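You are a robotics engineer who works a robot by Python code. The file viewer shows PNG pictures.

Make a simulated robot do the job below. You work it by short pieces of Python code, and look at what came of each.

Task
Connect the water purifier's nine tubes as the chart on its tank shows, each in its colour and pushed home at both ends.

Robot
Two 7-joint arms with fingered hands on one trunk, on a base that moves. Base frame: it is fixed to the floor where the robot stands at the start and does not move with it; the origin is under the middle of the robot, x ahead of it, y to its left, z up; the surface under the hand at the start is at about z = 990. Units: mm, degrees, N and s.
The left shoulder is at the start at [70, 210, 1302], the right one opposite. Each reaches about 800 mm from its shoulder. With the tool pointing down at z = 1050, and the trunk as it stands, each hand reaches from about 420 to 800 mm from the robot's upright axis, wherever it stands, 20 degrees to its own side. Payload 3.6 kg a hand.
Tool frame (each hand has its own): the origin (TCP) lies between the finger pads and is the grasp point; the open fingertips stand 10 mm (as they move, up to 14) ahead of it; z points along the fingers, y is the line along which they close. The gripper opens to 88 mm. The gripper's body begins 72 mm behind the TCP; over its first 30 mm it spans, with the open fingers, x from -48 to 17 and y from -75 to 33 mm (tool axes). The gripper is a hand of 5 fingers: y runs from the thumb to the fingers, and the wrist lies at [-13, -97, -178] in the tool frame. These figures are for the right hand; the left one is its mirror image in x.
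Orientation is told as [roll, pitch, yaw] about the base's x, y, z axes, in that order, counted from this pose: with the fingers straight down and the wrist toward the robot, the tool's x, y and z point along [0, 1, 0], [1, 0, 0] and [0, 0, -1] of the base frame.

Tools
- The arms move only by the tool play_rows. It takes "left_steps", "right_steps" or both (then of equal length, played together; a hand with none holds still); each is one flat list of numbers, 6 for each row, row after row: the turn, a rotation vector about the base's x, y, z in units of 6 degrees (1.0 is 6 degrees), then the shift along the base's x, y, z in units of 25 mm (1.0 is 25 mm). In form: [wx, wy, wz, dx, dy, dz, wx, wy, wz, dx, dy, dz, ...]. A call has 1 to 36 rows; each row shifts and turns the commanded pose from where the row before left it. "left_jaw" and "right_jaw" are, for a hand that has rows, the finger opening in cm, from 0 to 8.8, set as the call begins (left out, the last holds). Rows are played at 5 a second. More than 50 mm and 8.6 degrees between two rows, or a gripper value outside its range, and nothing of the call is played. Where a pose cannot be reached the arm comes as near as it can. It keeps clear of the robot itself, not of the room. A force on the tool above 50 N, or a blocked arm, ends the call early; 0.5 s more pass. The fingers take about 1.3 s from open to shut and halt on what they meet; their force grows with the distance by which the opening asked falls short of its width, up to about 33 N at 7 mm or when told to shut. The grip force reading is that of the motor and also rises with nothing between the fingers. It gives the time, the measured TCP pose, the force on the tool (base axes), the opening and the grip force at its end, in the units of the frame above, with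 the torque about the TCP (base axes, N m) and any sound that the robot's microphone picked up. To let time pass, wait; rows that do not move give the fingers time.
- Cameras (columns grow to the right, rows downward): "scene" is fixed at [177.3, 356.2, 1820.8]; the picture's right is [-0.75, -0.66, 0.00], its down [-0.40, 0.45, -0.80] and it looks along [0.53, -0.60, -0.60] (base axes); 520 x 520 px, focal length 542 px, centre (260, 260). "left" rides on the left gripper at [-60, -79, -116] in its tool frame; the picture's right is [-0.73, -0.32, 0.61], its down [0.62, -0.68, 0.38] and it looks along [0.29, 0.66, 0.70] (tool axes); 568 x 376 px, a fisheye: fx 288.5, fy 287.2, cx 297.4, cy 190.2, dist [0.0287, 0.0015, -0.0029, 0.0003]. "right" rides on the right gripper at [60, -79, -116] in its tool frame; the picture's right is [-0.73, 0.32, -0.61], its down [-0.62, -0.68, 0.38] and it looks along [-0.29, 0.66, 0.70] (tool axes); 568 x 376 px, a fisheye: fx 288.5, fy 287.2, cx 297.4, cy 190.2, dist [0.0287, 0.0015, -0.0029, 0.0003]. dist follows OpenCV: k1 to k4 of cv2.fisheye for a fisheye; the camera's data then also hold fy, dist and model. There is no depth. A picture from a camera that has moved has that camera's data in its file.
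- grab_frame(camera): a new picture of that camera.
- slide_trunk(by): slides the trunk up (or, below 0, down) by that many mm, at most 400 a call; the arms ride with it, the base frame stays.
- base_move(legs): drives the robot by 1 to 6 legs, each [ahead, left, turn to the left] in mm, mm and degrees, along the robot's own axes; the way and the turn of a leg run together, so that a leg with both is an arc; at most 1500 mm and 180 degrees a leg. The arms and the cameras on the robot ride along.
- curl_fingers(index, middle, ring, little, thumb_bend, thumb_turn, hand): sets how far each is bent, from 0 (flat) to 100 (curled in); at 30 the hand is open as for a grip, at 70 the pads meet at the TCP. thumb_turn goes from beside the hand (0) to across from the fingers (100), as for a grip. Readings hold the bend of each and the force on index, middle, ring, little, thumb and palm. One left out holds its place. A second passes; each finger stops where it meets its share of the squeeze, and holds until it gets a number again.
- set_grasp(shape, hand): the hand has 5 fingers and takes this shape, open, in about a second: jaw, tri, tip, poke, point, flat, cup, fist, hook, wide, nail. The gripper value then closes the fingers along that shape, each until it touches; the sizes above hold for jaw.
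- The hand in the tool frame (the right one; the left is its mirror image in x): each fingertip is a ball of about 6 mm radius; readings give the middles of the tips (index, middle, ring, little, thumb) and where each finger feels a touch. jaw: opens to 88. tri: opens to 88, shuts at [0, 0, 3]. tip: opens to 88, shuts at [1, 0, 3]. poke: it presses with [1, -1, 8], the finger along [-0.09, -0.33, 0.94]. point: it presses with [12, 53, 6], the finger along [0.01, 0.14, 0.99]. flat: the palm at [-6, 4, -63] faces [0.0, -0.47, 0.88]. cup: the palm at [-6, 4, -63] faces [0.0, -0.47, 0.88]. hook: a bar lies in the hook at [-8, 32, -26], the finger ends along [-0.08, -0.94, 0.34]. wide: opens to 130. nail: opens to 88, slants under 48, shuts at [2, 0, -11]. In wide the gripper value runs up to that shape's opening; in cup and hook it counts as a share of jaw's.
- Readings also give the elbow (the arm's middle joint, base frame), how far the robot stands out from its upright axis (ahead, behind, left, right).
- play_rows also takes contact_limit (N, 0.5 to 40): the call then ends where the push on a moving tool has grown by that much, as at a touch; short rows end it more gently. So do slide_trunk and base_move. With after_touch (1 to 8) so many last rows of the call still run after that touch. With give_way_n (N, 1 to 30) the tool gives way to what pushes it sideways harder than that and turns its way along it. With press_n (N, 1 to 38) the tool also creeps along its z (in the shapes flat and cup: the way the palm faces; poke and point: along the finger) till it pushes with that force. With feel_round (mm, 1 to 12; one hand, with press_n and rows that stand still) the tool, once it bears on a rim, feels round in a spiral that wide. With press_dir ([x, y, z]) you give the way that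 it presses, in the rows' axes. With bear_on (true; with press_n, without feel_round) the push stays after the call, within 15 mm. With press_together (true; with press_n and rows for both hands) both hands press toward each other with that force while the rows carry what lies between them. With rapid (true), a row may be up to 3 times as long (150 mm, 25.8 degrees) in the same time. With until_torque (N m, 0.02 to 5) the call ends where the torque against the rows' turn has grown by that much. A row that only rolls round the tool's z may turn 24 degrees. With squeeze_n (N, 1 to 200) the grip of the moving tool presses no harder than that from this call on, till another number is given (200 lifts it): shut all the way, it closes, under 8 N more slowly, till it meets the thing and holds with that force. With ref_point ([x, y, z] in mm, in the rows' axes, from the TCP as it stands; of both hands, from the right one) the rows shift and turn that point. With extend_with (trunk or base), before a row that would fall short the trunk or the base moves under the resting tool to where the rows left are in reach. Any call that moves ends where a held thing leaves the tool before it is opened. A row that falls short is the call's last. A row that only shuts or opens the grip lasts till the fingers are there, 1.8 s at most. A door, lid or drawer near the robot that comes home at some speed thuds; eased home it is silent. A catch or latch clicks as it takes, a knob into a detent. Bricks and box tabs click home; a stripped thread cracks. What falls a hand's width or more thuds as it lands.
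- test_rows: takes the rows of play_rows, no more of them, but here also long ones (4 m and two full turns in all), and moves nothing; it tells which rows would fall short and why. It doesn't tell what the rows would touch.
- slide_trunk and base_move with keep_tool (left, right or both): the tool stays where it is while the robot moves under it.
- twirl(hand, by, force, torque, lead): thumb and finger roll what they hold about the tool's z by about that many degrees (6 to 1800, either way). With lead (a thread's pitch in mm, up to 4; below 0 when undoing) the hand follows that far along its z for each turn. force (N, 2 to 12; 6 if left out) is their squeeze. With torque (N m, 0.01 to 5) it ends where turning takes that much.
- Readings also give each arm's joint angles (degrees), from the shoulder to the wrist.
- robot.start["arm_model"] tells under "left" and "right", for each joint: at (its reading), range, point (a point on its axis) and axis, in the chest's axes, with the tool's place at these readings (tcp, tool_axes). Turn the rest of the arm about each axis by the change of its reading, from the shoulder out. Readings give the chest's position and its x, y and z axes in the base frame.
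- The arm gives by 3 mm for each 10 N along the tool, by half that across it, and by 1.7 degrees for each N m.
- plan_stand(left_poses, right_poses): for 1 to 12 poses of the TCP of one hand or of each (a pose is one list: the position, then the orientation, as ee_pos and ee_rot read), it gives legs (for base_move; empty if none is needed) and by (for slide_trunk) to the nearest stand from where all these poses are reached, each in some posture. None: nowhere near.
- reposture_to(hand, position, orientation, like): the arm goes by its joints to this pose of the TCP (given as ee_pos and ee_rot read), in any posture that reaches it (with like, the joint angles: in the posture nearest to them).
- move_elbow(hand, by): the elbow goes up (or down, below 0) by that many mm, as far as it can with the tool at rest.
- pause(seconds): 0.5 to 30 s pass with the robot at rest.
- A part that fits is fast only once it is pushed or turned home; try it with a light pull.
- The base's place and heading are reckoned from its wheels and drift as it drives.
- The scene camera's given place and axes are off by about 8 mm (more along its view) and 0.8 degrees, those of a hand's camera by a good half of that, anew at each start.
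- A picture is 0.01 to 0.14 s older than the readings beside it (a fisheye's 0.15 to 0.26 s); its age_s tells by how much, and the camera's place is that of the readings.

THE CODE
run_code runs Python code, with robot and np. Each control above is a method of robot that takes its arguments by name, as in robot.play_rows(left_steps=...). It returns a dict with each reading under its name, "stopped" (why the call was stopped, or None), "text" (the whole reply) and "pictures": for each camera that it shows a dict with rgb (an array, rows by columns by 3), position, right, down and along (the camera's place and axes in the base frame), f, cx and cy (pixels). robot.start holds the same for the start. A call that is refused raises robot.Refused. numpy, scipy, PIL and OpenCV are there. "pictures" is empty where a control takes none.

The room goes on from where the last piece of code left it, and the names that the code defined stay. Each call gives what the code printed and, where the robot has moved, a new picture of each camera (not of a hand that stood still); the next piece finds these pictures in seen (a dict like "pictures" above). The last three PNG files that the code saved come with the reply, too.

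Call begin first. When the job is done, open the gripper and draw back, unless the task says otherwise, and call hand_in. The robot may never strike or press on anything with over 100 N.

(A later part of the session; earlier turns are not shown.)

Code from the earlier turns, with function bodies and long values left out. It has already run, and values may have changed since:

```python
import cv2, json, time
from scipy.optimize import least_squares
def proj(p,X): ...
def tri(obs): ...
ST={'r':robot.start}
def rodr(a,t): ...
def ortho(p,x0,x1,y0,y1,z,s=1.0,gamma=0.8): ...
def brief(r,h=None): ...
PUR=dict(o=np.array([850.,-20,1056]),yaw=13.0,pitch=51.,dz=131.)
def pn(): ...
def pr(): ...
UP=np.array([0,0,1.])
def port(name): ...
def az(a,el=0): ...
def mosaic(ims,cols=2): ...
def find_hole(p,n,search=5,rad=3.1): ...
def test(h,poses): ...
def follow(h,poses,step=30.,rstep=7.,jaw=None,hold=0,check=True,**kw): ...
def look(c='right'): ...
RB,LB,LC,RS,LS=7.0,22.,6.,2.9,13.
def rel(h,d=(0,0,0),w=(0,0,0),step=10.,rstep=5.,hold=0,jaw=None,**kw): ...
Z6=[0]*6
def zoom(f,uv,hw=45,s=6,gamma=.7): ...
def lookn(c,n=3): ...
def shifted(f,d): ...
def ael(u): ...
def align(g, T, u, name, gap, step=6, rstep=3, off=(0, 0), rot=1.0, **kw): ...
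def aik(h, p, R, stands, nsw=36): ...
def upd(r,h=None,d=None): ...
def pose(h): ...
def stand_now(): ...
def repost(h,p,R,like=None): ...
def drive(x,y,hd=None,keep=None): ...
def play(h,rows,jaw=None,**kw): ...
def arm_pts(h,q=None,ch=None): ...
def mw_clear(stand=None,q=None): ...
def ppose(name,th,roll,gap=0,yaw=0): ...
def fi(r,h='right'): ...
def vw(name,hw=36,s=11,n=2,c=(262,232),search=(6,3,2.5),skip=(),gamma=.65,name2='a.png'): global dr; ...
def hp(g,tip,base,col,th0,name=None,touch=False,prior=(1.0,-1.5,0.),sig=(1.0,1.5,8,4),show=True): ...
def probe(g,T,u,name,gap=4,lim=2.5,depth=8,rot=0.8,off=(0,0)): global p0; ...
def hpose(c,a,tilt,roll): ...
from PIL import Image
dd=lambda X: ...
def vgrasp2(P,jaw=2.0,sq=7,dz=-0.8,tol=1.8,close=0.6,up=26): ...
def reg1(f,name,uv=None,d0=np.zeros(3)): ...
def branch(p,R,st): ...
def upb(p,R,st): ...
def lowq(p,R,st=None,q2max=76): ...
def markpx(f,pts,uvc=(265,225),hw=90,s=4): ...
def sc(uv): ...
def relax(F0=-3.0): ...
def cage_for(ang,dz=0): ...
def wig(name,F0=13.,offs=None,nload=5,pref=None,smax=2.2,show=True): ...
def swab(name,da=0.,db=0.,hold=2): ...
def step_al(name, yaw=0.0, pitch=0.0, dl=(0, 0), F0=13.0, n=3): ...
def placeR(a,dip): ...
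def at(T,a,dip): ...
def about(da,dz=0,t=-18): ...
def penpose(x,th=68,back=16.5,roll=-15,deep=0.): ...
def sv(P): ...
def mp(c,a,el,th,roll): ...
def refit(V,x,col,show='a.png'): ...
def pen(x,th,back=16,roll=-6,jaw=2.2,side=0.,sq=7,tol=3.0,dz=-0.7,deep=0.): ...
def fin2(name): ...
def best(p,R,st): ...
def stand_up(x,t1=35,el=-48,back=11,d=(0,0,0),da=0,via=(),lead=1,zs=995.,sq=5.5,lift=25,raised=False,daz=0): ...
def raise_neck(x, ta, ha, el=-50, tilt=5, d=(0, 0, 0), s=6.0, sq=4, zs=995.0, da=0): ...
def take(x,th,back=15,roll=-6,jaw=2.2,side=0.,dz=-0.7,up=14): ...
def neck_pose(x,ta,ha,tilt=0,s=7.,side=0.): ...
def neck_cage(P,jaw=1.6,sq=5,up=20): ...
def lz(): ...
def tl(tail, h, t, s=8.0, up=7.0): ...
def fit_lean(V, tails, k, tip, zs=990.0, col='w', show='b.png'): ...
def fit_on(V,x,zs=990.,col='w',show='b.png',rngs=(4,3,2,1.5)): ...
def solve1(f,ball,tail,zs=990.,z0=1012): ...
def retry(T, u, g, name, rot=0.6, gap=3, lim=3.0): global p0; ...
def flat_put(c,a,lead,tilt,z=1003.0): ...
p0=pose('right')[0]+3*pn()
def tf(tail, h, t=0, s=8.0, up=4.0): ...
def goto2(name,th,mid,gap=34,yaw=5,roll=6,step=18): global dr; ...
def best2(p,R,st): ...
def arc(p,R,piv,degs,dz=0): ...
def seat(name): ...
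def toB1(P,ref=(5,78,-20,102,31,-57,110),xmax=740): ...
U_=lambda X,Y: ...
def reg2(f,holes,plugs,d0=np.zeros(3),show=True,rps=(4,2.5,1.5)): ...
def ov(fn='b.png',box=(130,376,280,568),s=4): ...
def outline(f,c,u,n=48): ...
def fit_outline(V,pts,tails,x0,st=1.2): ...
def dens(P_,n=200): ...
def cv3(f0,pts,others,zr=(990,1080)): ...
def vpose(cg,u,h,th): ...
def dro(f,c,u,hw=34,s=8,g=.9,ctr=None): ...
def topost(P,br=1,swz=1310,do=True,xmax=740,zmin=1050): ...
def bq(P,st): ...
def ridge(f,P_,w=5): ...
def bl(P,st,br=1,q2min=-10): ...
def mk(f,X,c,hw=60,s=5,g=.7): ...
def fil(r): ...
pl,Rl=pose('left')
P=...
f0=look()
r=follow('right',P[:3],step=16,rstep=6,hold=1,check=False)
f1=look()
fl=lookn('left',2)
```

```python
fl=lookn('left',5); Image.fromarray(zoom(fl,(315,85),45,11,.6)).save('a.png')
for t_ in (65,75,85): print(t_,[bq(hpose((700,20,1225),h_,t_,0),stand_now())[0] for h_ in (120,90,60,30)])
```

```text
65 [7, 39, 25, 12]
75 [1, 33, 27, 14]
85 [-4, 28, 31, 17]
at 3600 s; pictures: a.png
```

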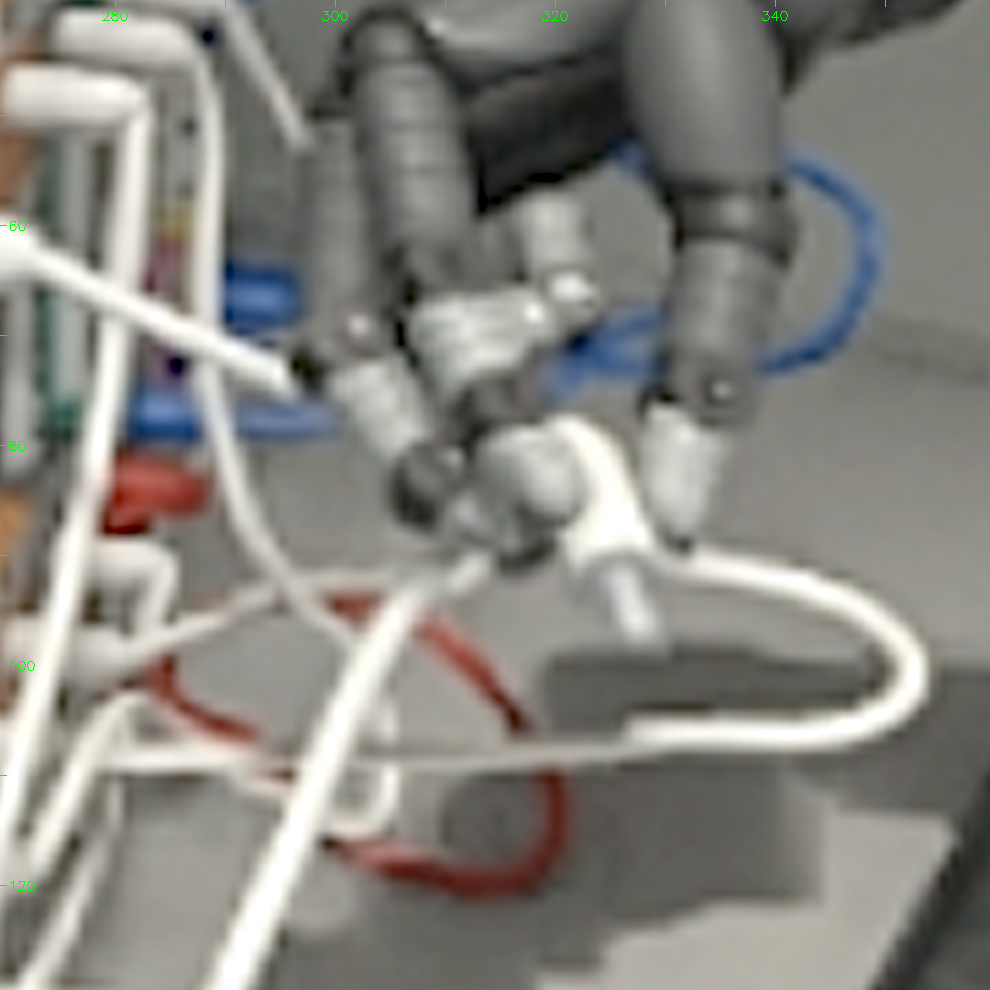

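```python
P2=[hpose((705,60,1220),112,62,0),hpose((715,85,1230),90,72,0),hpose((735,80,1228),55,72,0)]
r=follow('right',P2,step=14,rstep=5,hold=1); fi(r); brief(r,'right'); f1=look(); fl=lookn('left',2)
Image.fromarray(mosaic([zoom(f1,(280,232),45,6,.55),zoom(fl,(310,130),90,3,.6)],2)).save('a.png')
```

```text
t 3603.9 open 3.9 ff [4.7, 4.2, 7.1] tips [[8.0, 6.8, 3.5], [-7.7, 9.1, 4.5], [-1.6, -11.2, 3.0]] F [0.5, 0.4, -0.5] touch [[4.9, 4.4, 4.9], [-5.5, 5.8, 2.5], [-1.1, -6.1, 2.2]] 
right pos [720.6, 55.3, 1228.4] rot [71.8, 0.2, -37.1] F [0.5, 0.4, -0.5] open 3.9 grip 6.8 q [90.8, 71.1, -116.9, 120.4, 158.8, 34.3, 7.8] elbow [339.6, -211.9, 1390.2]
stopped None base [171.1, 288.8, -2.4] out [585.0, 267.0, 470.0, 564.0] chest [173.2, 289.0, 1403.3]
at 3604 s; pictures: scene, right, a.png
```

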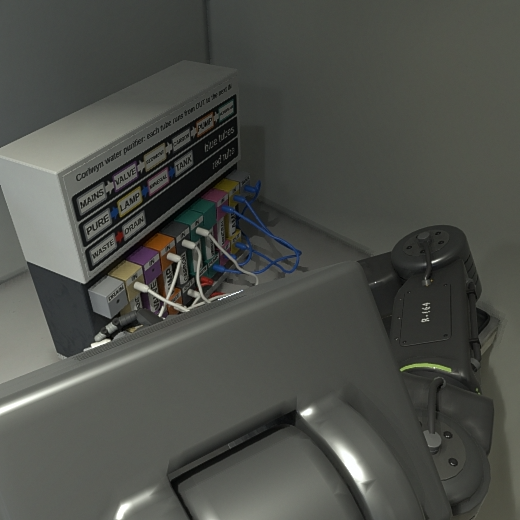

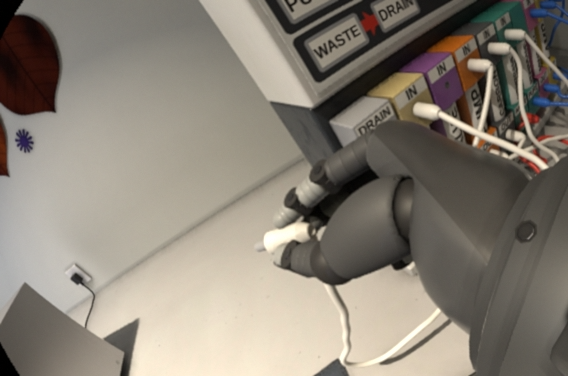

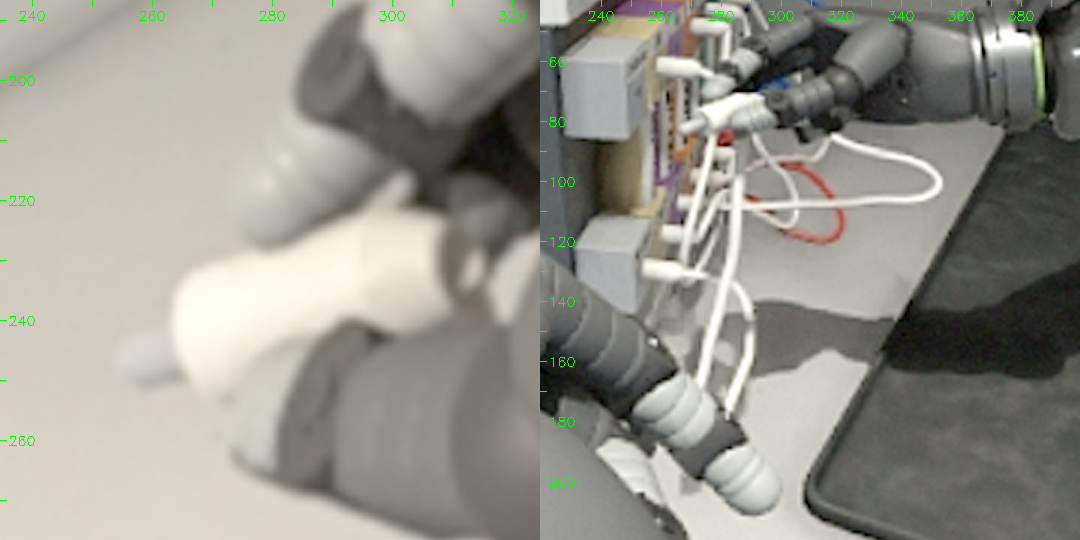

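```python
f1=lookn('right',3)
T,u=hp(f1,np.array([253.7,247.0]),np.array([263.3,243.0]),'w',78,None,prior=(0.0,0.2,-4),sig=(1.2,1.0,9,7))
Image.fromarray(zoom(f1,(280,235),36,11,1.3)).save('a.png')
for nm,PP in (('now',pose('right')),('U2',ppose('U2',78,6,30,5))):
    q,M,el=aik('right',*PP,[stand_now()],36); print(nm)
    for j in list(range(31,36))+list(range(0,8)): print(j,q[0,j,0].round(),M[0,j,0].round(),q[0,j,1][4:].round(),M[0,j,1].round(),el[0,j].round())
```

```text
front,ey,ev,th,yaw [14.5  0.8  1.  77.6 -9.3] cost 1.7 nE 0 apex [253.6 246.7] base [263.4 243.5]
now
31 [-53. 139.   8. 120. 143.  53.  56.] 8.0 [ -37.  -53. -124.] 8.0 [ 445. -113. 1523.]
32 [-56. 131.  16. 120. 144.  48.  46.] 10.0 [ -36.  -48. -134.] 10.0 [ 426. -143. 1499.]
33 [-60. 123.  25. 120. 147.  43.  36.] 6.0 [ -33.  -43. -144.] 6.0 [ 407. -167. 1469.]
34 [ 111.   64. -142.  120.  151.   38.   25.] 5.0 [ -29.  -38. -155.] 5.0 [ 388. -185. 1436.]
35 [  95.   70. -122.  120.  157.   35.   11.] 7.0 [ -23.  -35. -169.] 3.0 [ 369. -196. 1400.]
0 [ 70.  72. -93. 120. 165.  32.  -4.] -1.0 [-15. -32. 176.] -4.0 [ 352. -200. 1361.]
1 [ 43.  71. -63. 120. 175.  30. -21.] -11.0 [ -5. -30. 159.] 13.0 [ 336. -197. 1322.]
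2 [  26.   65.  -41.  120. -174.   30.  -39.] -10.0 [  6. -30. 141.] 24.0 [ 323. -187. 1283.]
3 [  16.   58.  -27.  120. -165.   32.  -55.] -1.0 [ 15. -32. 125.] 24.0 [ 312. -170. 1245.]
4 [  10.   50.  -17.  120. -157.   35.  -71.] 7.0 [ 23. -35. 109.] 24.0 [ 304. -147. 1211.]
5 [   8.   42.  -10.  120. -151.   39.  -84.] 13.0 [ 29. -39.  96.] 24.0 [ 299. -118. 1180.]
6 [   6.   34.   -3.  120. -147.   43.  -95.] 17.0 [ 33. -43.  85.] 24.0 [ 298.  -85. 1153.]
7 [   6.   25.    2.  120. -144.   48. -106.] 20.0 [ 36. -48.  74.] 24.0 [ 300.  -48. 1132.]
U2
31 [-72. 133.  25.  95. 180.  62.  49.] -16.0 [  -0.  -62. -131.] -6.0 [ 454. -134. 1447.]
32 [ 102.   53. -143.   95.  177.   62.   40.] -13.0 [  -3.  -62. -140.] 4.0 [ 437. -153. 1423.]
33 [  93.   59. -129.   95.  174.   62.   32.] -10.0 [  -6.  -62. -148.] 18.0 [ 419. -167. 1397.]
34 [  81.   62. -111.   95.  172.   61.   23.] -8.0 [  -8.  -61. -157.] 15.0 [ 402. -176. 1367.]
35 [ 65.  64. -90.  95. 170.  59.  15.] -6.0 [ -10.  -59. -165.] 7.0 [ 387. -178. 1336.]
0 [ 50.  62. -69.  95. 168.  58.   6.] -4.0 [ -12.  -58. -174.] -2.0 [ 373. -176. 1304.]
1 [ 37.  59. -51.  95. 166.  56.  -3.] -2.0 [-14. -56. 177.] -5.0 [ 361. -167. 1273.]
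2 [ 28.  54. -37.  95. 164.  54. -11.] -0.0 [-16. -54. 169.] 3.0 [ 352. -153. 1242.]
3 [ 22.  47. -25.  95. 163.  52. -20.] 1.0 [-17. -52. 160.] 12.0 [ 346. -134. 1214.]
4 [ 19.  41. -16.  95. 162.  50. -30.] 2.0 [-18. -50. 150.] 22.0 [ 342. -111. 1188.]
5 [ 17.  34.  -8.  95. 162.  48. -39.] 2.0 [-18. -48. 141.] 31.0 [ 342.  -84. 1166.]
6 [ 16.  27.  -1.  95. 162.  45. -49.] 2.0 [-18. -45. 131.] 36.0 [ 345.  -54. 1148.]
7 [ 16.  19.   6.  95. 163.  43. -59.] 1.0 [-17. -43. 121.] 38.0 [ 350.  -22. 1136.]
at 3604 s; pictures: b.png, a.png
```

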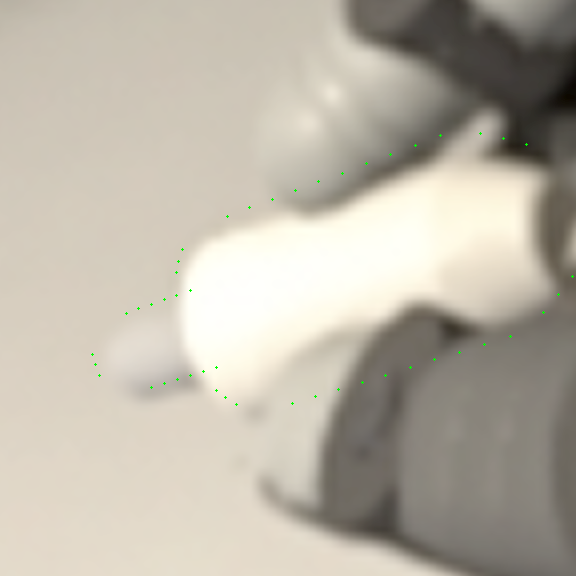

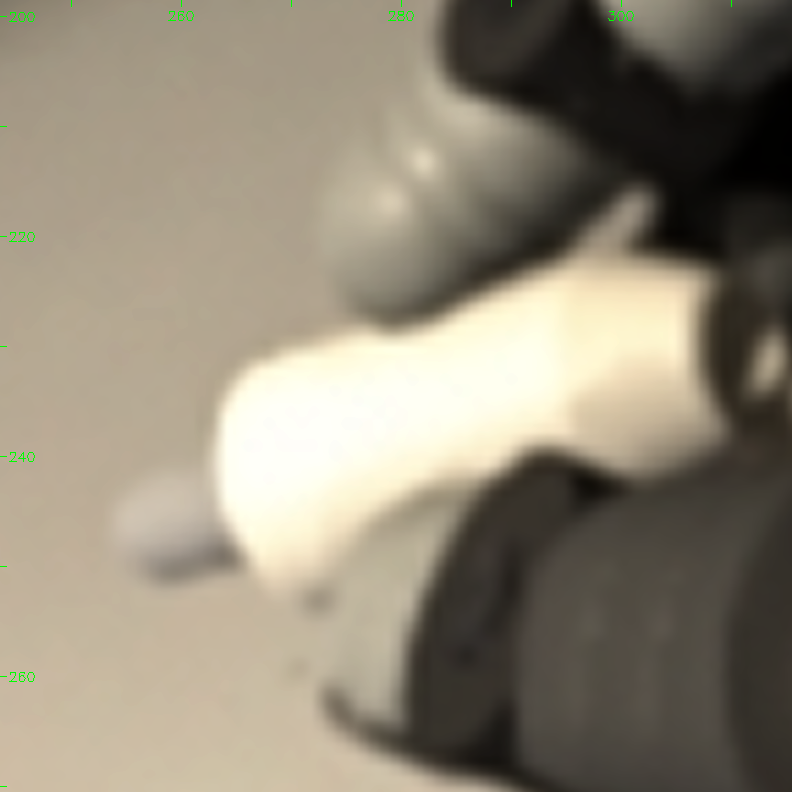

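```python
for h_,t_ in ((105,62),(95,60),(85,58),(75,56),(65,56),(55,58),(40,62)):
    q,M,el=aik('right',*hpose((720,80,1228),h_,t_,0),[stand_now()],36)
    print(h_,t_,[(int(el[0,j,2]),q[0,j,1][4:].round().astype(int).tolist()) for j in (35,1,3)])
```

```text
105 62 [(1378, [161, -41, -16]), (1316, [135, -49, 1]), (1259, [115, -60, 11])]
95 60 [(1392, [158, -26, -9]), (1324, [125, -36, 14]), (1259, [105, -49, 24])]
85 58 [(1407, [141, -11, 12]), (1333, [103, -25, 39]), (1262, [89, -42, 42])]
75 56 [(1422, [39, -9, 119]), (1344, [66, -23, 81]), (1267, [67, -39, 67])]
65 56 [(1433, [10, -22, 153]), (1352, [35, -30, 116]), (1271, [45, -41, 92])]
55 58 [(1438, [3, -37, 168]), (1355, [17, -40, 139]), (1273, [26, -47, 115])]
40 62 [(1440, [0, -60, -178]), (1358, [3, -61, 161]), (1274, [5, -62, 140])]
at 3604 s; pictures: none, as the robot has not moved
```

```python
r=follow('right',[hpose((722,82,1230),85,68,0),hpose((720,82,1230),100,61,0)],step=14,rstep=6,hold=0); brief(r,'right')
r=upd(robot.move_elbow(hand='right',by=-120)); brief(r,'right'); fi(r)
P3=[hpose((725,82,1230),75,56,0),hpose((735,70,1228),50,60,0),hpose((750,0,1215),25,70,0),hpose((780,-100,1195),6,76,4),ppose('U2',76,6,30,8)]
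print(test('right',P3))
```

```text
right pos [709.3, 55.0, 1231.3] rot [61.1, 0.0, 8.2] F [0.4, -0.5, -1.5] open 4.1 grip 7.2 q [59.8, 66.2, -67.4, 92.1, 137.5, -38.8, 3.2] elbow [356.5, -197.0, 1339.6]
stopped None base [171.1, 288.8, -2.4] out [598.0, 267.0, 470.0, 549.0] chest [173.6, 289.0, 1403.3]
right pos [709.3, 55.5, 1231.0] rot [61.1, -0.1, 8.3] F [0.0, -0.4, -0.2] open 4.1 grip 7.1 q [28.9, 44.4, -12.7, 92.0, 99.1, -64.4, 20.4] elbow [355.8, -138.5, 1222.5]
stopped None base [171.1, 288.8, -2.4] out [598.0, 267.0, 470.0, 492.0] chest [173.0, 288.7, 1403.3]
t 3608.0 open 4.1 ff [5.3, 4.6, 7.6] tips [[8.0, 6.8, 3.5], [-6.8, 8.6, 3.0], [-1.1, -9.6, 2.7]] F [0.0, -0.4, -0.2] touch [[6.4, 5.0, 4.0], [-4.5, 6.4, 3.8], [0.6, -5.2, 2.2]] 
True
at 3608 s; pictures: scene, right
```

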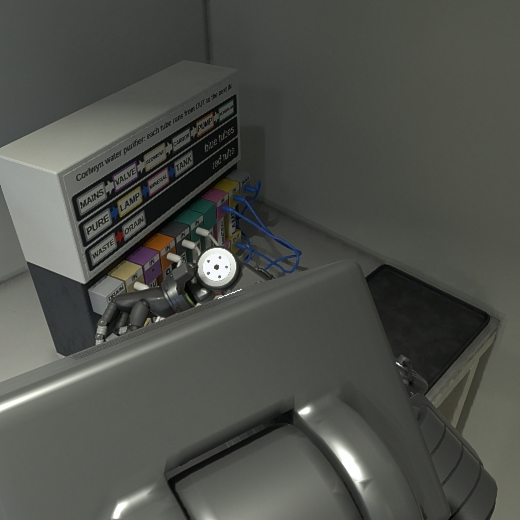

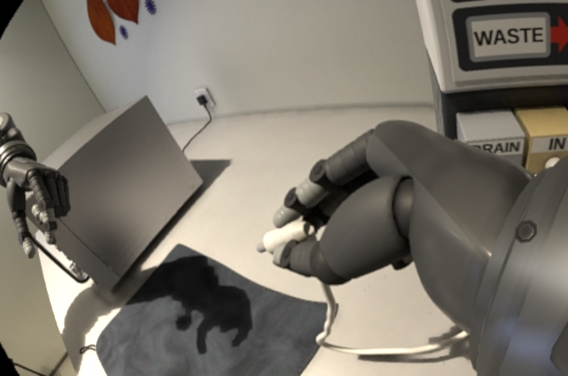

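```python
P3=[hpose((725,82,1230),75,56,0),hpose((735,70,1228),50,62,0),hpose((750,0,1218),25,72,0),hpose((785,-115,1200),6,80,4)]
r=follow('right',P3,step=18,rstep=6,hold=2); fi(r); brief(r,'right')
dr=np.zeros(6); g=vw('U2',c=(262,236),hw=45,s=9,search=(9,4,2.5),gamma=.9)
fl=lookn('left',3); Image.fromarray(zoom(fl,(290,90),70,6,.6)).save('b.png')
```

```text
t 3613.7 open 4.2 ff [5.7, 4.8, 7.4] tips [[8.0, 6.8, 3.5], [-6.8, 8.6, 3.0], [-1.1, -9.3, 2.0]] F [0.06, -0.18, -0.39] touch [[6.5, 5.3, 3.5], [-3.8, 6.0, 3.0], [-0.7, -6.7, 3.0]] 
right pos [765.0, -141.6, 1199.6] rot [79.7, 4.1, -85.8] F [0.7, 0.1, 0.2] open 4.2 grip 7.2 q [11.5, 11.3, 12.9, 104.6, -19.8, -43.1, 113.1] elbow [313.9, 6.3, 1115.2]
stopped None base [171.1, 288.8, -2.4] out [627.0, 267.0, 470.0, 451.0] chest [172.6, 290.5, 1403.6]
register: too few 1
hole px [233.1 252.6]
at 3614 s; pictures: scene, right, a.png, b.png
```

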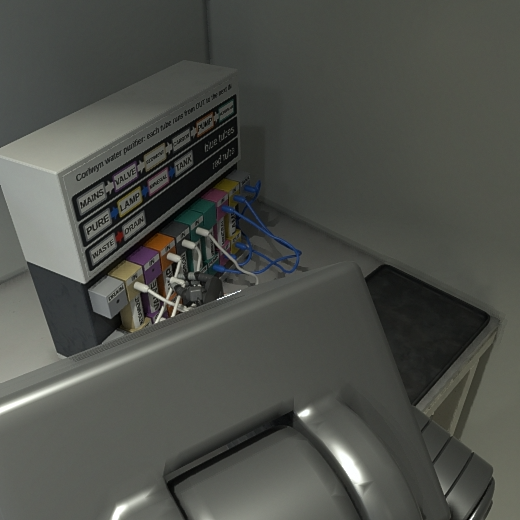

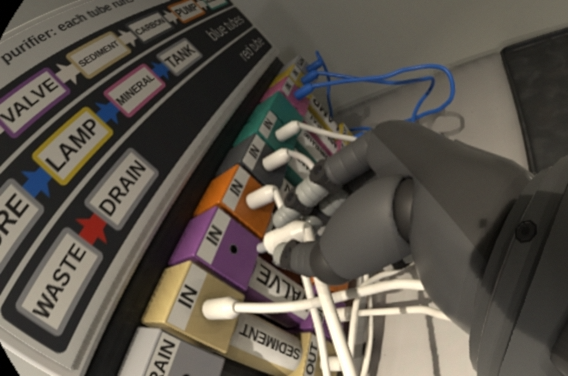

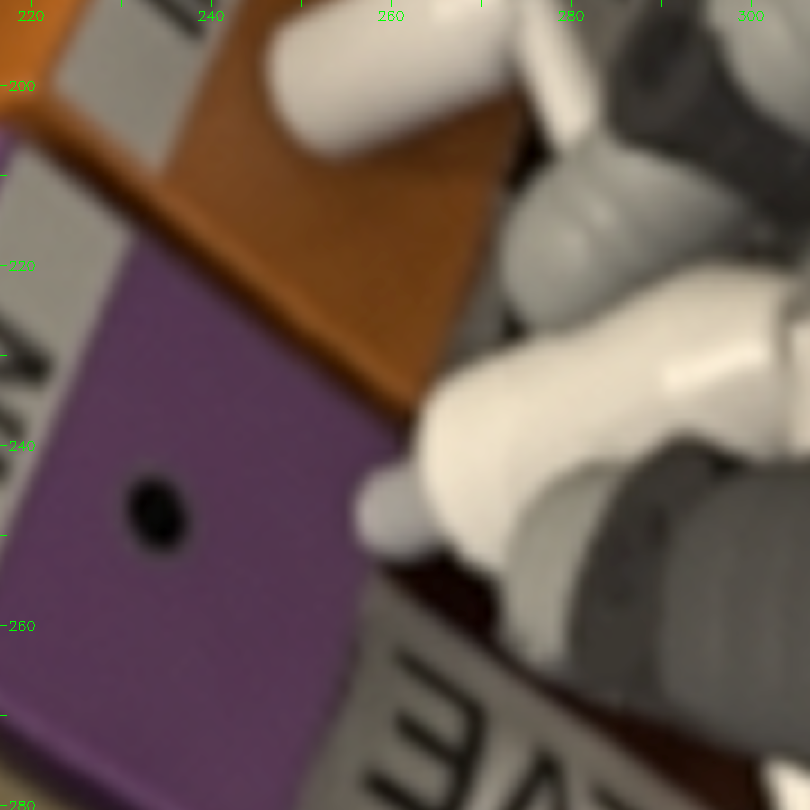

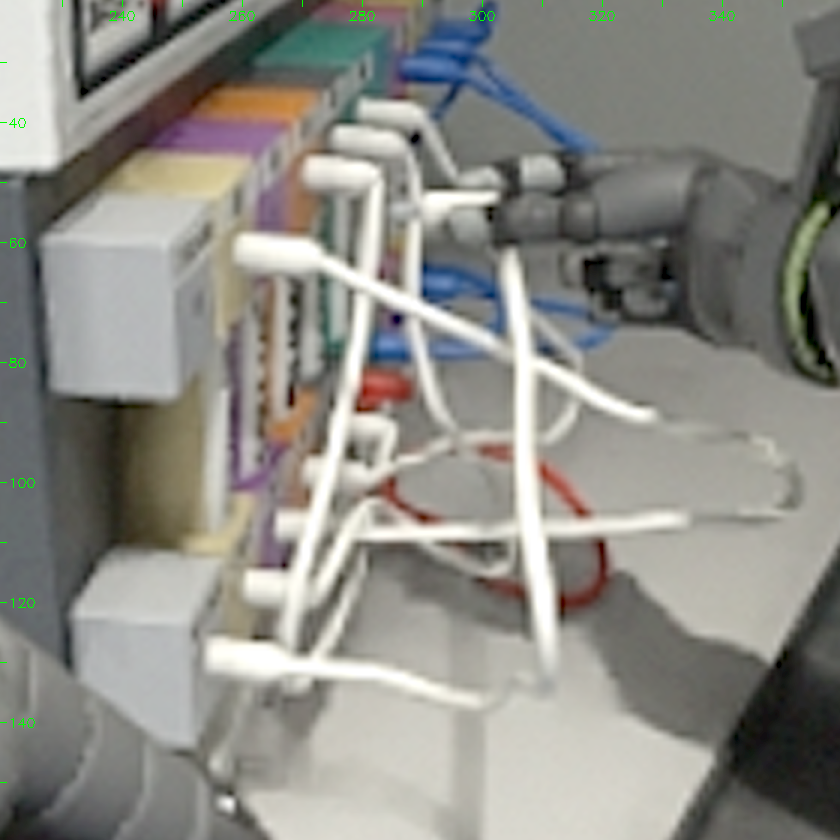

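```python
r=upd(robot.move_elbow(hand='right',by=60)); brief(r,'right')
pl,Rl=pose('left'); dR=rodr(UP,np.radians(25)); PL=(np.array([700,190,1225.]),dR@Rl)
if not test('left',[PL]): PL=(np.array([690,190,1225.]),Rl)
r=follow('left',[PL],step=30,hold=2); brief(r,'left'); fi(r)
f=lookn('right',3); fl=lookn('left',4)
h=find_hole(f,'U2',7); print(h)
g,d=reg2(f,{'U2':h[2]},{'U1':'w','U3':'w','U4':'w'},d0=np.zeros(3))
Image.fromarray(mosaic([zoom(g,(262,238),34,10,.9),zoom(fl,proj(fl,port('U2')-35*pn())[0],34,10,.7)],2)).save('a.png')
```

```text
right pos [763.7, -140.5, 1200.9] rot [80.0, 4.2, -86.0] F [0.3, 0.1, -0.3] open 4.2 grip 7.1 q [10.7, 38.3, -9.7, 104.5, -23.1, -54.0, 149.0] elbow [295.7, -109.7, 1168.6]
stopped None base [171.1, 288.8, -2.4] out [627.0, 267.0, 470.0, 471.0] chest [173.9, 289.7, 1404.6]
left pos [690.2, 168.1, 1224.4] rot [-43.7, -1.3, -27.0] F [-0.2, -0.5, 0.2] open 34.3 grip 0.0 q [111.7, 15.9, -130.9, 95.0, 16.8, 1.6, 150.5] elbow [538.3, 553.1, 1496.2]
stopped None base [171.1, 288.8, -2.4] out [627.0, 267.0, 344.0, 472.0] chest [174.2, 289.3, 1404.6]
t 3620.8 open 4.2 ff [5.9, 4.7, 7.7] tips [[8.0, 6.8, 3.5], [-6.8, 8.6, 3.0], [-1.1, -9.3, 2.0]] F [-0.26, 0.24, -0.23] touch [[6.2, 5.2, 3.9], [-3.8, 6.6, 3.4], [0.3, -5.6, 2.9]] 
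(0.9788635969161987, array([1.53, 1.76], dtype=float32), array([232.64, 250.13]))
reg2 [ 0.37  1.15 -2.02] cost 2.0 {'U1': 20, 'U3': 20, 'U4': 20}
at 3621 s; pictures: scene, left, c.png, a.png
```

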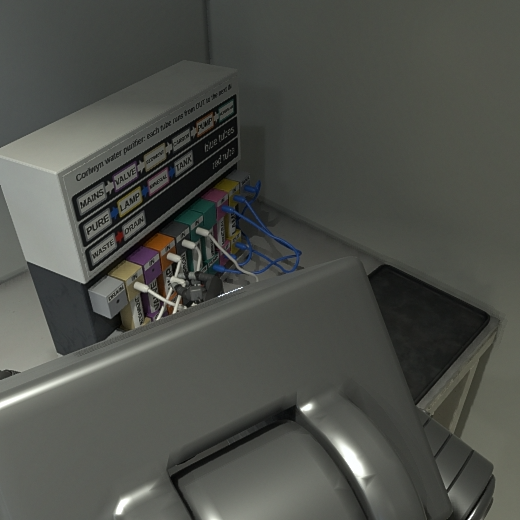

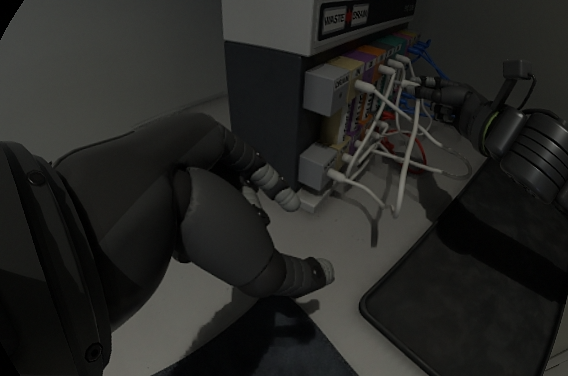

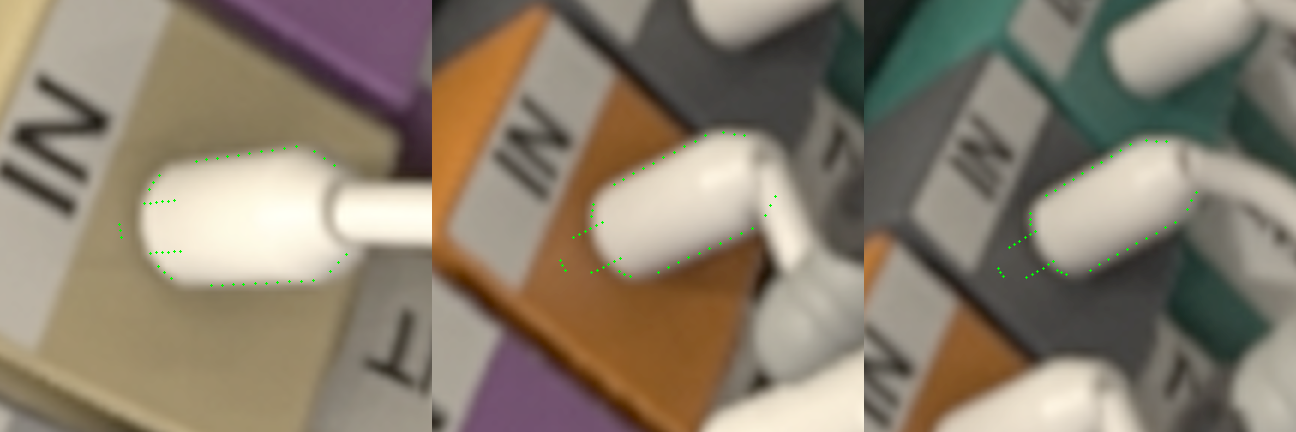

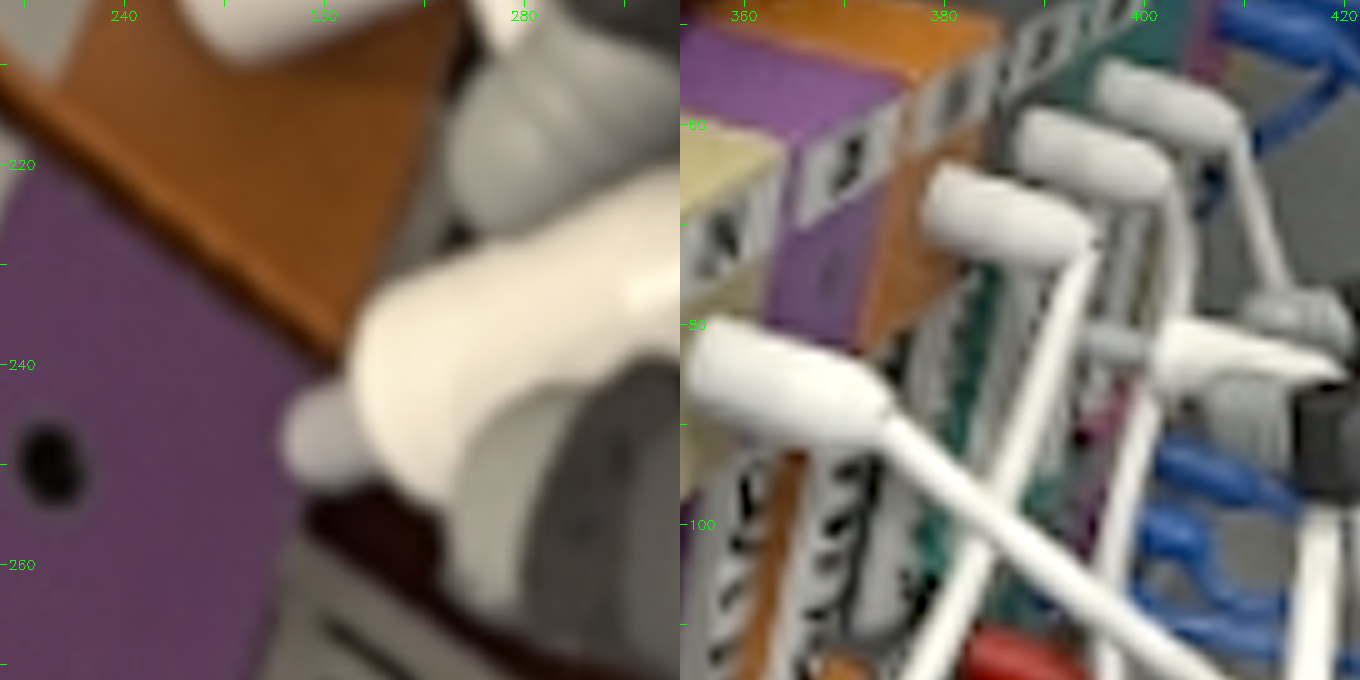

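```python
gl,dl_=reg2(fl,{'U2':(368.8,75.3)},{'U1':'w','U3':'w','U4':'w'},d0=np.zeros(3),rps=(3,2,1.5))
S,e=tri([(g,(260.7,247.7)),(gl,(395.6,81.4))]); print('ball',S.round(1),np.round(e,2))
T,u=hp(g,np.array([255.6,248.2]),np.array([262.8,243.0]),'w',84,'U2',prior=(0.3,0.2,-6),sig=(1.0,1.0,8,6))
print('hp ball',(T-RS*u).round(1),'in left',proj(gl,T-RS*u).round(1),proj(gl,T-LS*u).round(1))
Image.fromarray(dro(gl,T-LS*u,u,hw=24,s=16,g=.7)).save('a.png')
```

```text
reg2 [ 0.67  3.99 -0.43] cost 17.6 {'U1': 20, 'U3': 20, 'U4': 19}
ball [ 809.6 -108.7 1197.7] [[-0. -0.]
 [ 0.  0.]]
front,ey,ev,th,yaw [15.1  1.5  2.2 83.7 -8.5] cost 7.3 nE 0 apex [255.3 247.6] base [263.2 244. ]
tip rel port (n,r,up): [-44.28 -15.72  10.06] axis az/el err [ 1.9 -3.2]
hp ball [ 809.5 -109.4 1199. ] in left [[396.1  80.6]] [[402.8  82.4]]
at 3621 s; pictures: c.png, b.png, a.png
```

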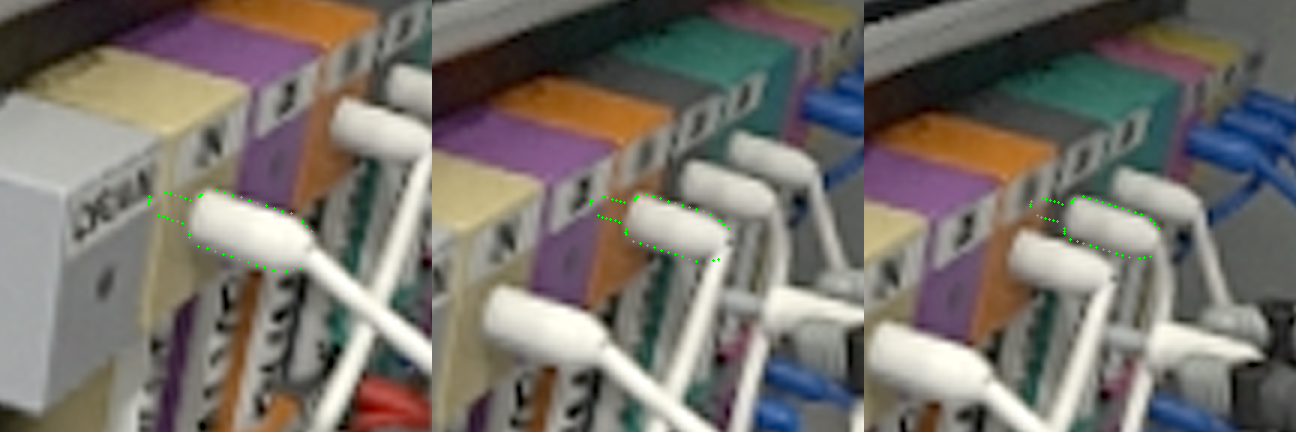

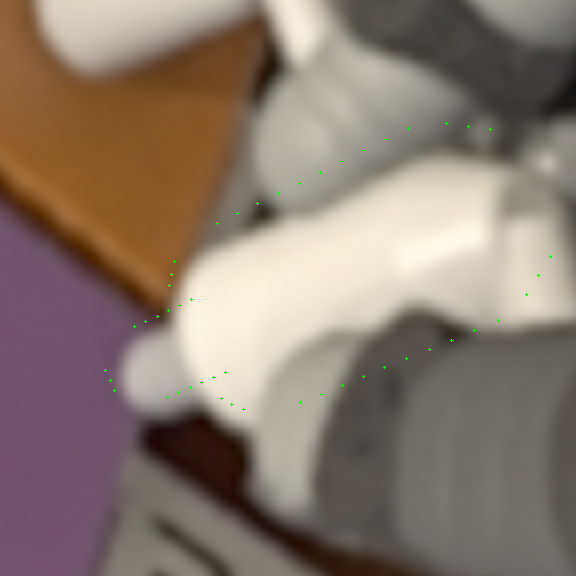

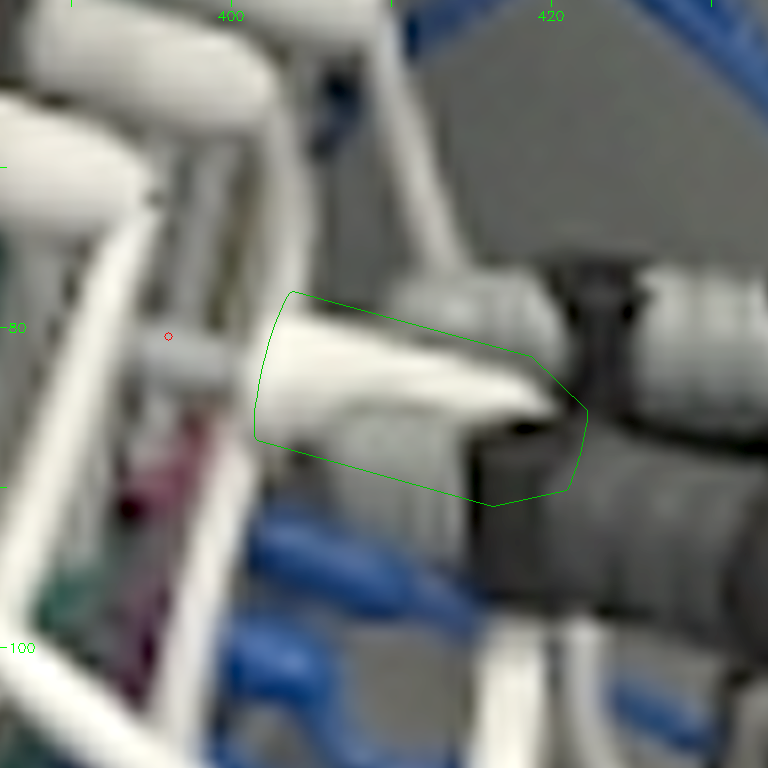

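```python
def fit_axis(views,pts,balls,S0,u0,sb=0.35):
    a0,e0=ael(u0)
    def res(y):
        u=az(y[3],y[4]); c=y[:3]-10.1*u; o=[]
        for f_,P_,b in zip(views,pts,balls):
            h=outline(f_,c,u); o+=[cv2.pointPolygonTest(h,(float(p[0]),float(p[1])),True)/0.5 for p in P_]
            if b is not None: o+=list((proj(f_,y[:3])[0]-b)/sb)
        return np.array(o+[(y[3]-a0)/8,(y[4]-e0)/8])
    s=least_squares(res,np.r_[S0,a0,e0],jac=lambda y:np.array([(res(y+d)-res(y-d))/(2*d.sum()) for d in np.diag([.1,.1,.1,.3,.3])]).T,loss='soft_l1')
    y=s.x; u=az(y[3],y[4]); print('ball',y[:3].round(1),'az/el err',round(y[3]-PUR['yaw'],1),round(y[4],1),'cost',round(s.cost,1))
    Image.fromarray(mosaic([dro(f_,y[:3]-10.1*u,u,hw=30,s=10,g=.8) for f_ in views],len(views))).save('a.png'); return y[:3]+RS*u,u
T,u=fit_axis([g,gl],[[(266.5,232.5),(271,230.2),(285,224.2),(290,221.4),(262.8,240),(263.7,245.5),(267,251),(270.5,253.8)],[(404,79),(410,80.3),(416,82),(401.3,83)]],[np.array([260.7,247.7]),np.array([395.6,81.4])],S,u)
p,R=g['tcp']; print('in tool: c',(R.T@(T-LS*u-p)).round(1),'u',(R.T@u).round(3))
```

```text
ball [ 809.5 -108.7 1197.7] az/el err 0.7 -2.6 cost 0.9
in tool: c [ 2.4 -1.6 17.9] u [ 0.12 -0.13  0.98]
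at 3621 s; pictures: a.png
```

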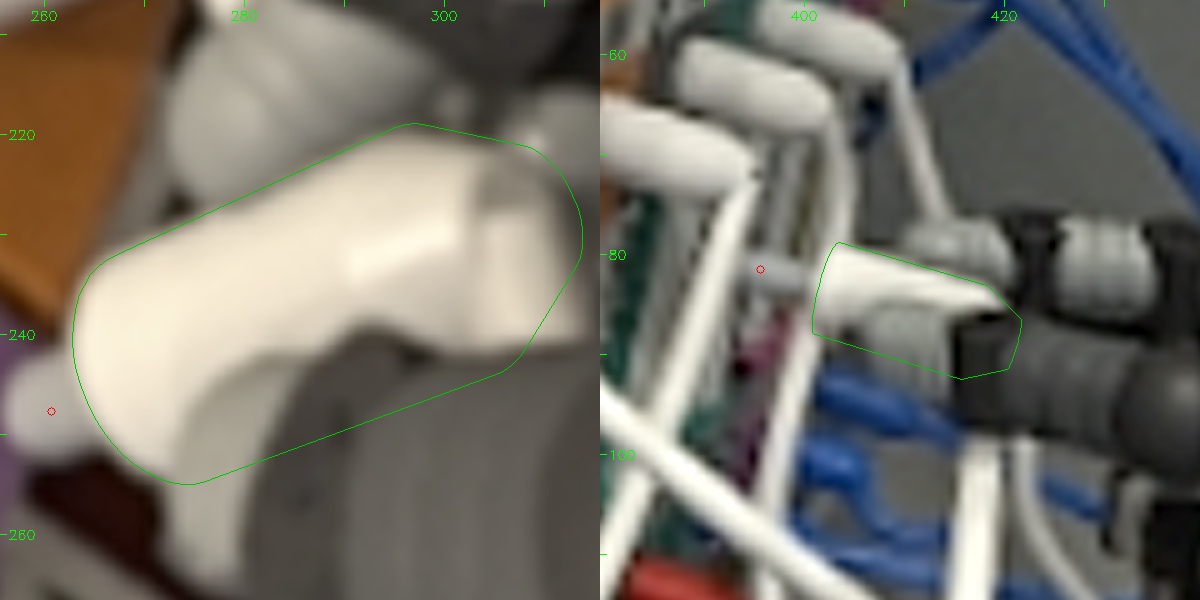

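```python
pg,Rg=g['tcp']; Tt=Rg.T@(T-pg); ut=Rg.T@u
r=align(g,T,u,'U2',9,step=8,rstep=2.5,rot=0.9); fi(r)
f=lookn('right',2); fl=lookn('left',3)
h=find_hole(shifted(f,d),'U2',5); print(h)
g,d=reg2(f,{'U2':h[2]},{'U1':'w','U3':'w','U4':'w'},d0=d[:3],show=False); gl=shifted(fl,dl_)
p,R=g['tcp']; T=p+R@Tt; u=R@ut; dd_=T-port('U2'); print(np.round([dd_@pn(),dd_@pr(),dd_[2]],2))
Image.fromarray(mosaic([dro(f_,T-LS*u,u,hw=30,s=10,g=.8,ctr=proj(f_,T-8*u)[0]) for f_ in (g,gl)],2)).save('a.png')
```

```text
t 3624.6 open 4.2 ff [6.0, 4.9, 7.7] tips [[9.1, 8.5, 3.8], [-6.8, 8.6, 3.0], [-1.1, -9.3, 2.0]] F [0.29, 0.03, 0.09] touch [[6.3, 4.9, 4.0], [-4.5, 6.8, 3.4], [-0.1, -6.6, 2.7]] 
(0.9102259278297424, array([-0.27, -0.11], dtype=float32), array([248.64, 252.2 ]))
reg2 [-0.81  1.34 -1.26] cost 2.3 {'U1': 20, 'U3': 17, 'U4': 20}
[-9.85 -0.92  0.58]
at 3625 s; pictures: scene, right, a.png
```

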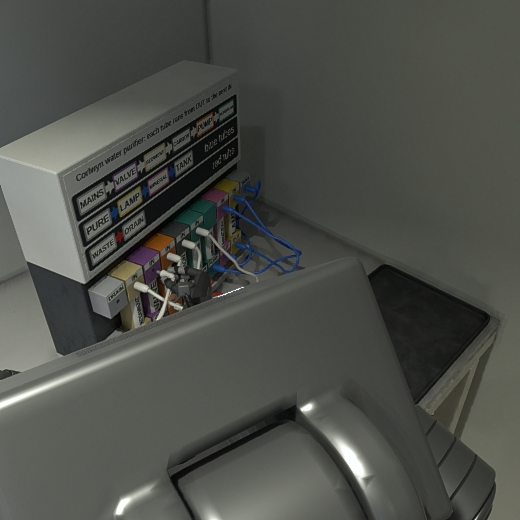

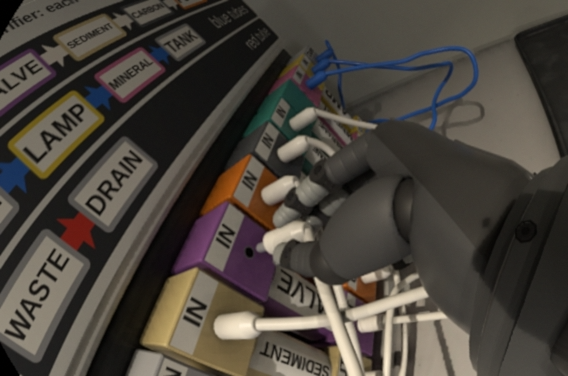

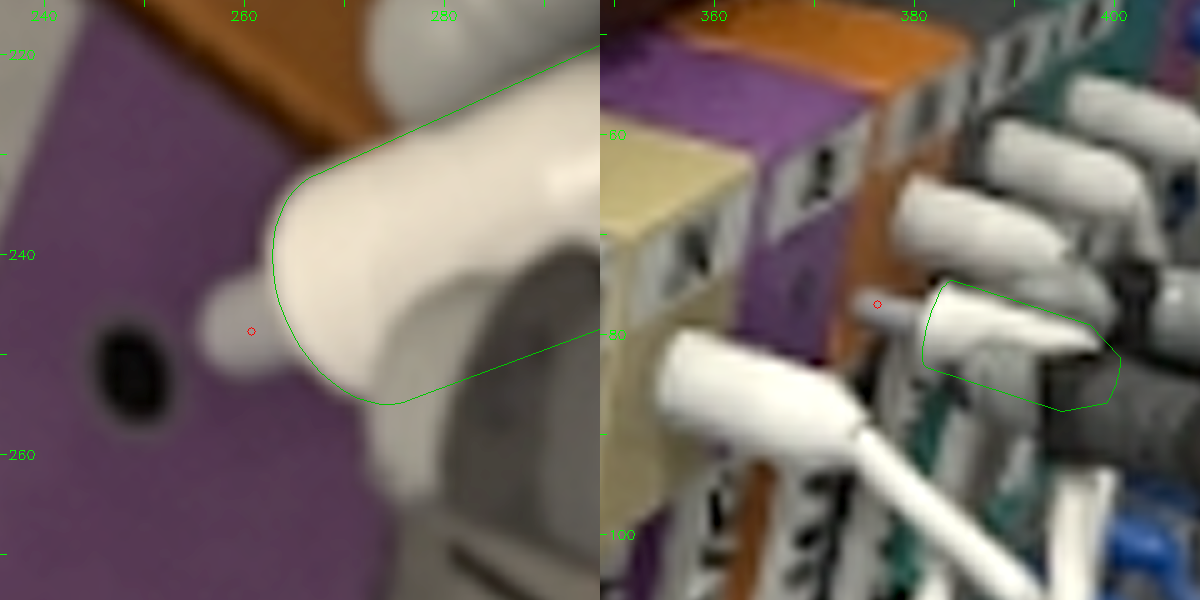

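```python
S,e=tri([(g,(260.6,247.4)),(gl,(375.8,77.3))]); T=S+RS*u; dd_=T-port('U2'); print(np.round([dd_@pn(),dd_@pr(),dd_[2]],2),np.round(e,2))
dr=d.copy(); g2=probe(g,T,u,'U2',rot=0.5,gap=4,lim=3.0)
p,R=pose('right'); print('depth',(p-p0)@pn())
fl=lookn('left',3); Image.fromarray(mosaic([zoom(g2,(268,242),30,10,.8),zoom(fl,(378,78),30,10,.7)],2)).save('b.png')
```

```text
[-8.73  0.06 -0.3 ] [[ 0.4  0.2]
 [-0.  -0.2]]
adv 3.8 F(n,r,z) [-0.8 -0.2 -0.2] ff [6.1, 5.1, 0.1, 0.0, 7.8, 0.0] stop 
t 3627.9 open 4.3 ff [6.1, 5.1, 7.8] tips [[9.1, 8.5, 3.8], [-6.8, 8.6, 3.0], [-1.1, -9.3, 2.0]] F [-0.8, 0.0, -0.2] touch [[5.9, 5.4, 4.1], [-3.8, 5.7, 3.4], [-0.2, -5.9, 3.0]] stopped in row 11 (right 
register: too few 0
hole px [261.2 247.6]
depth 3.8128851765714926
at 3628 s; pictures: scene, right, a.png, b.png
```

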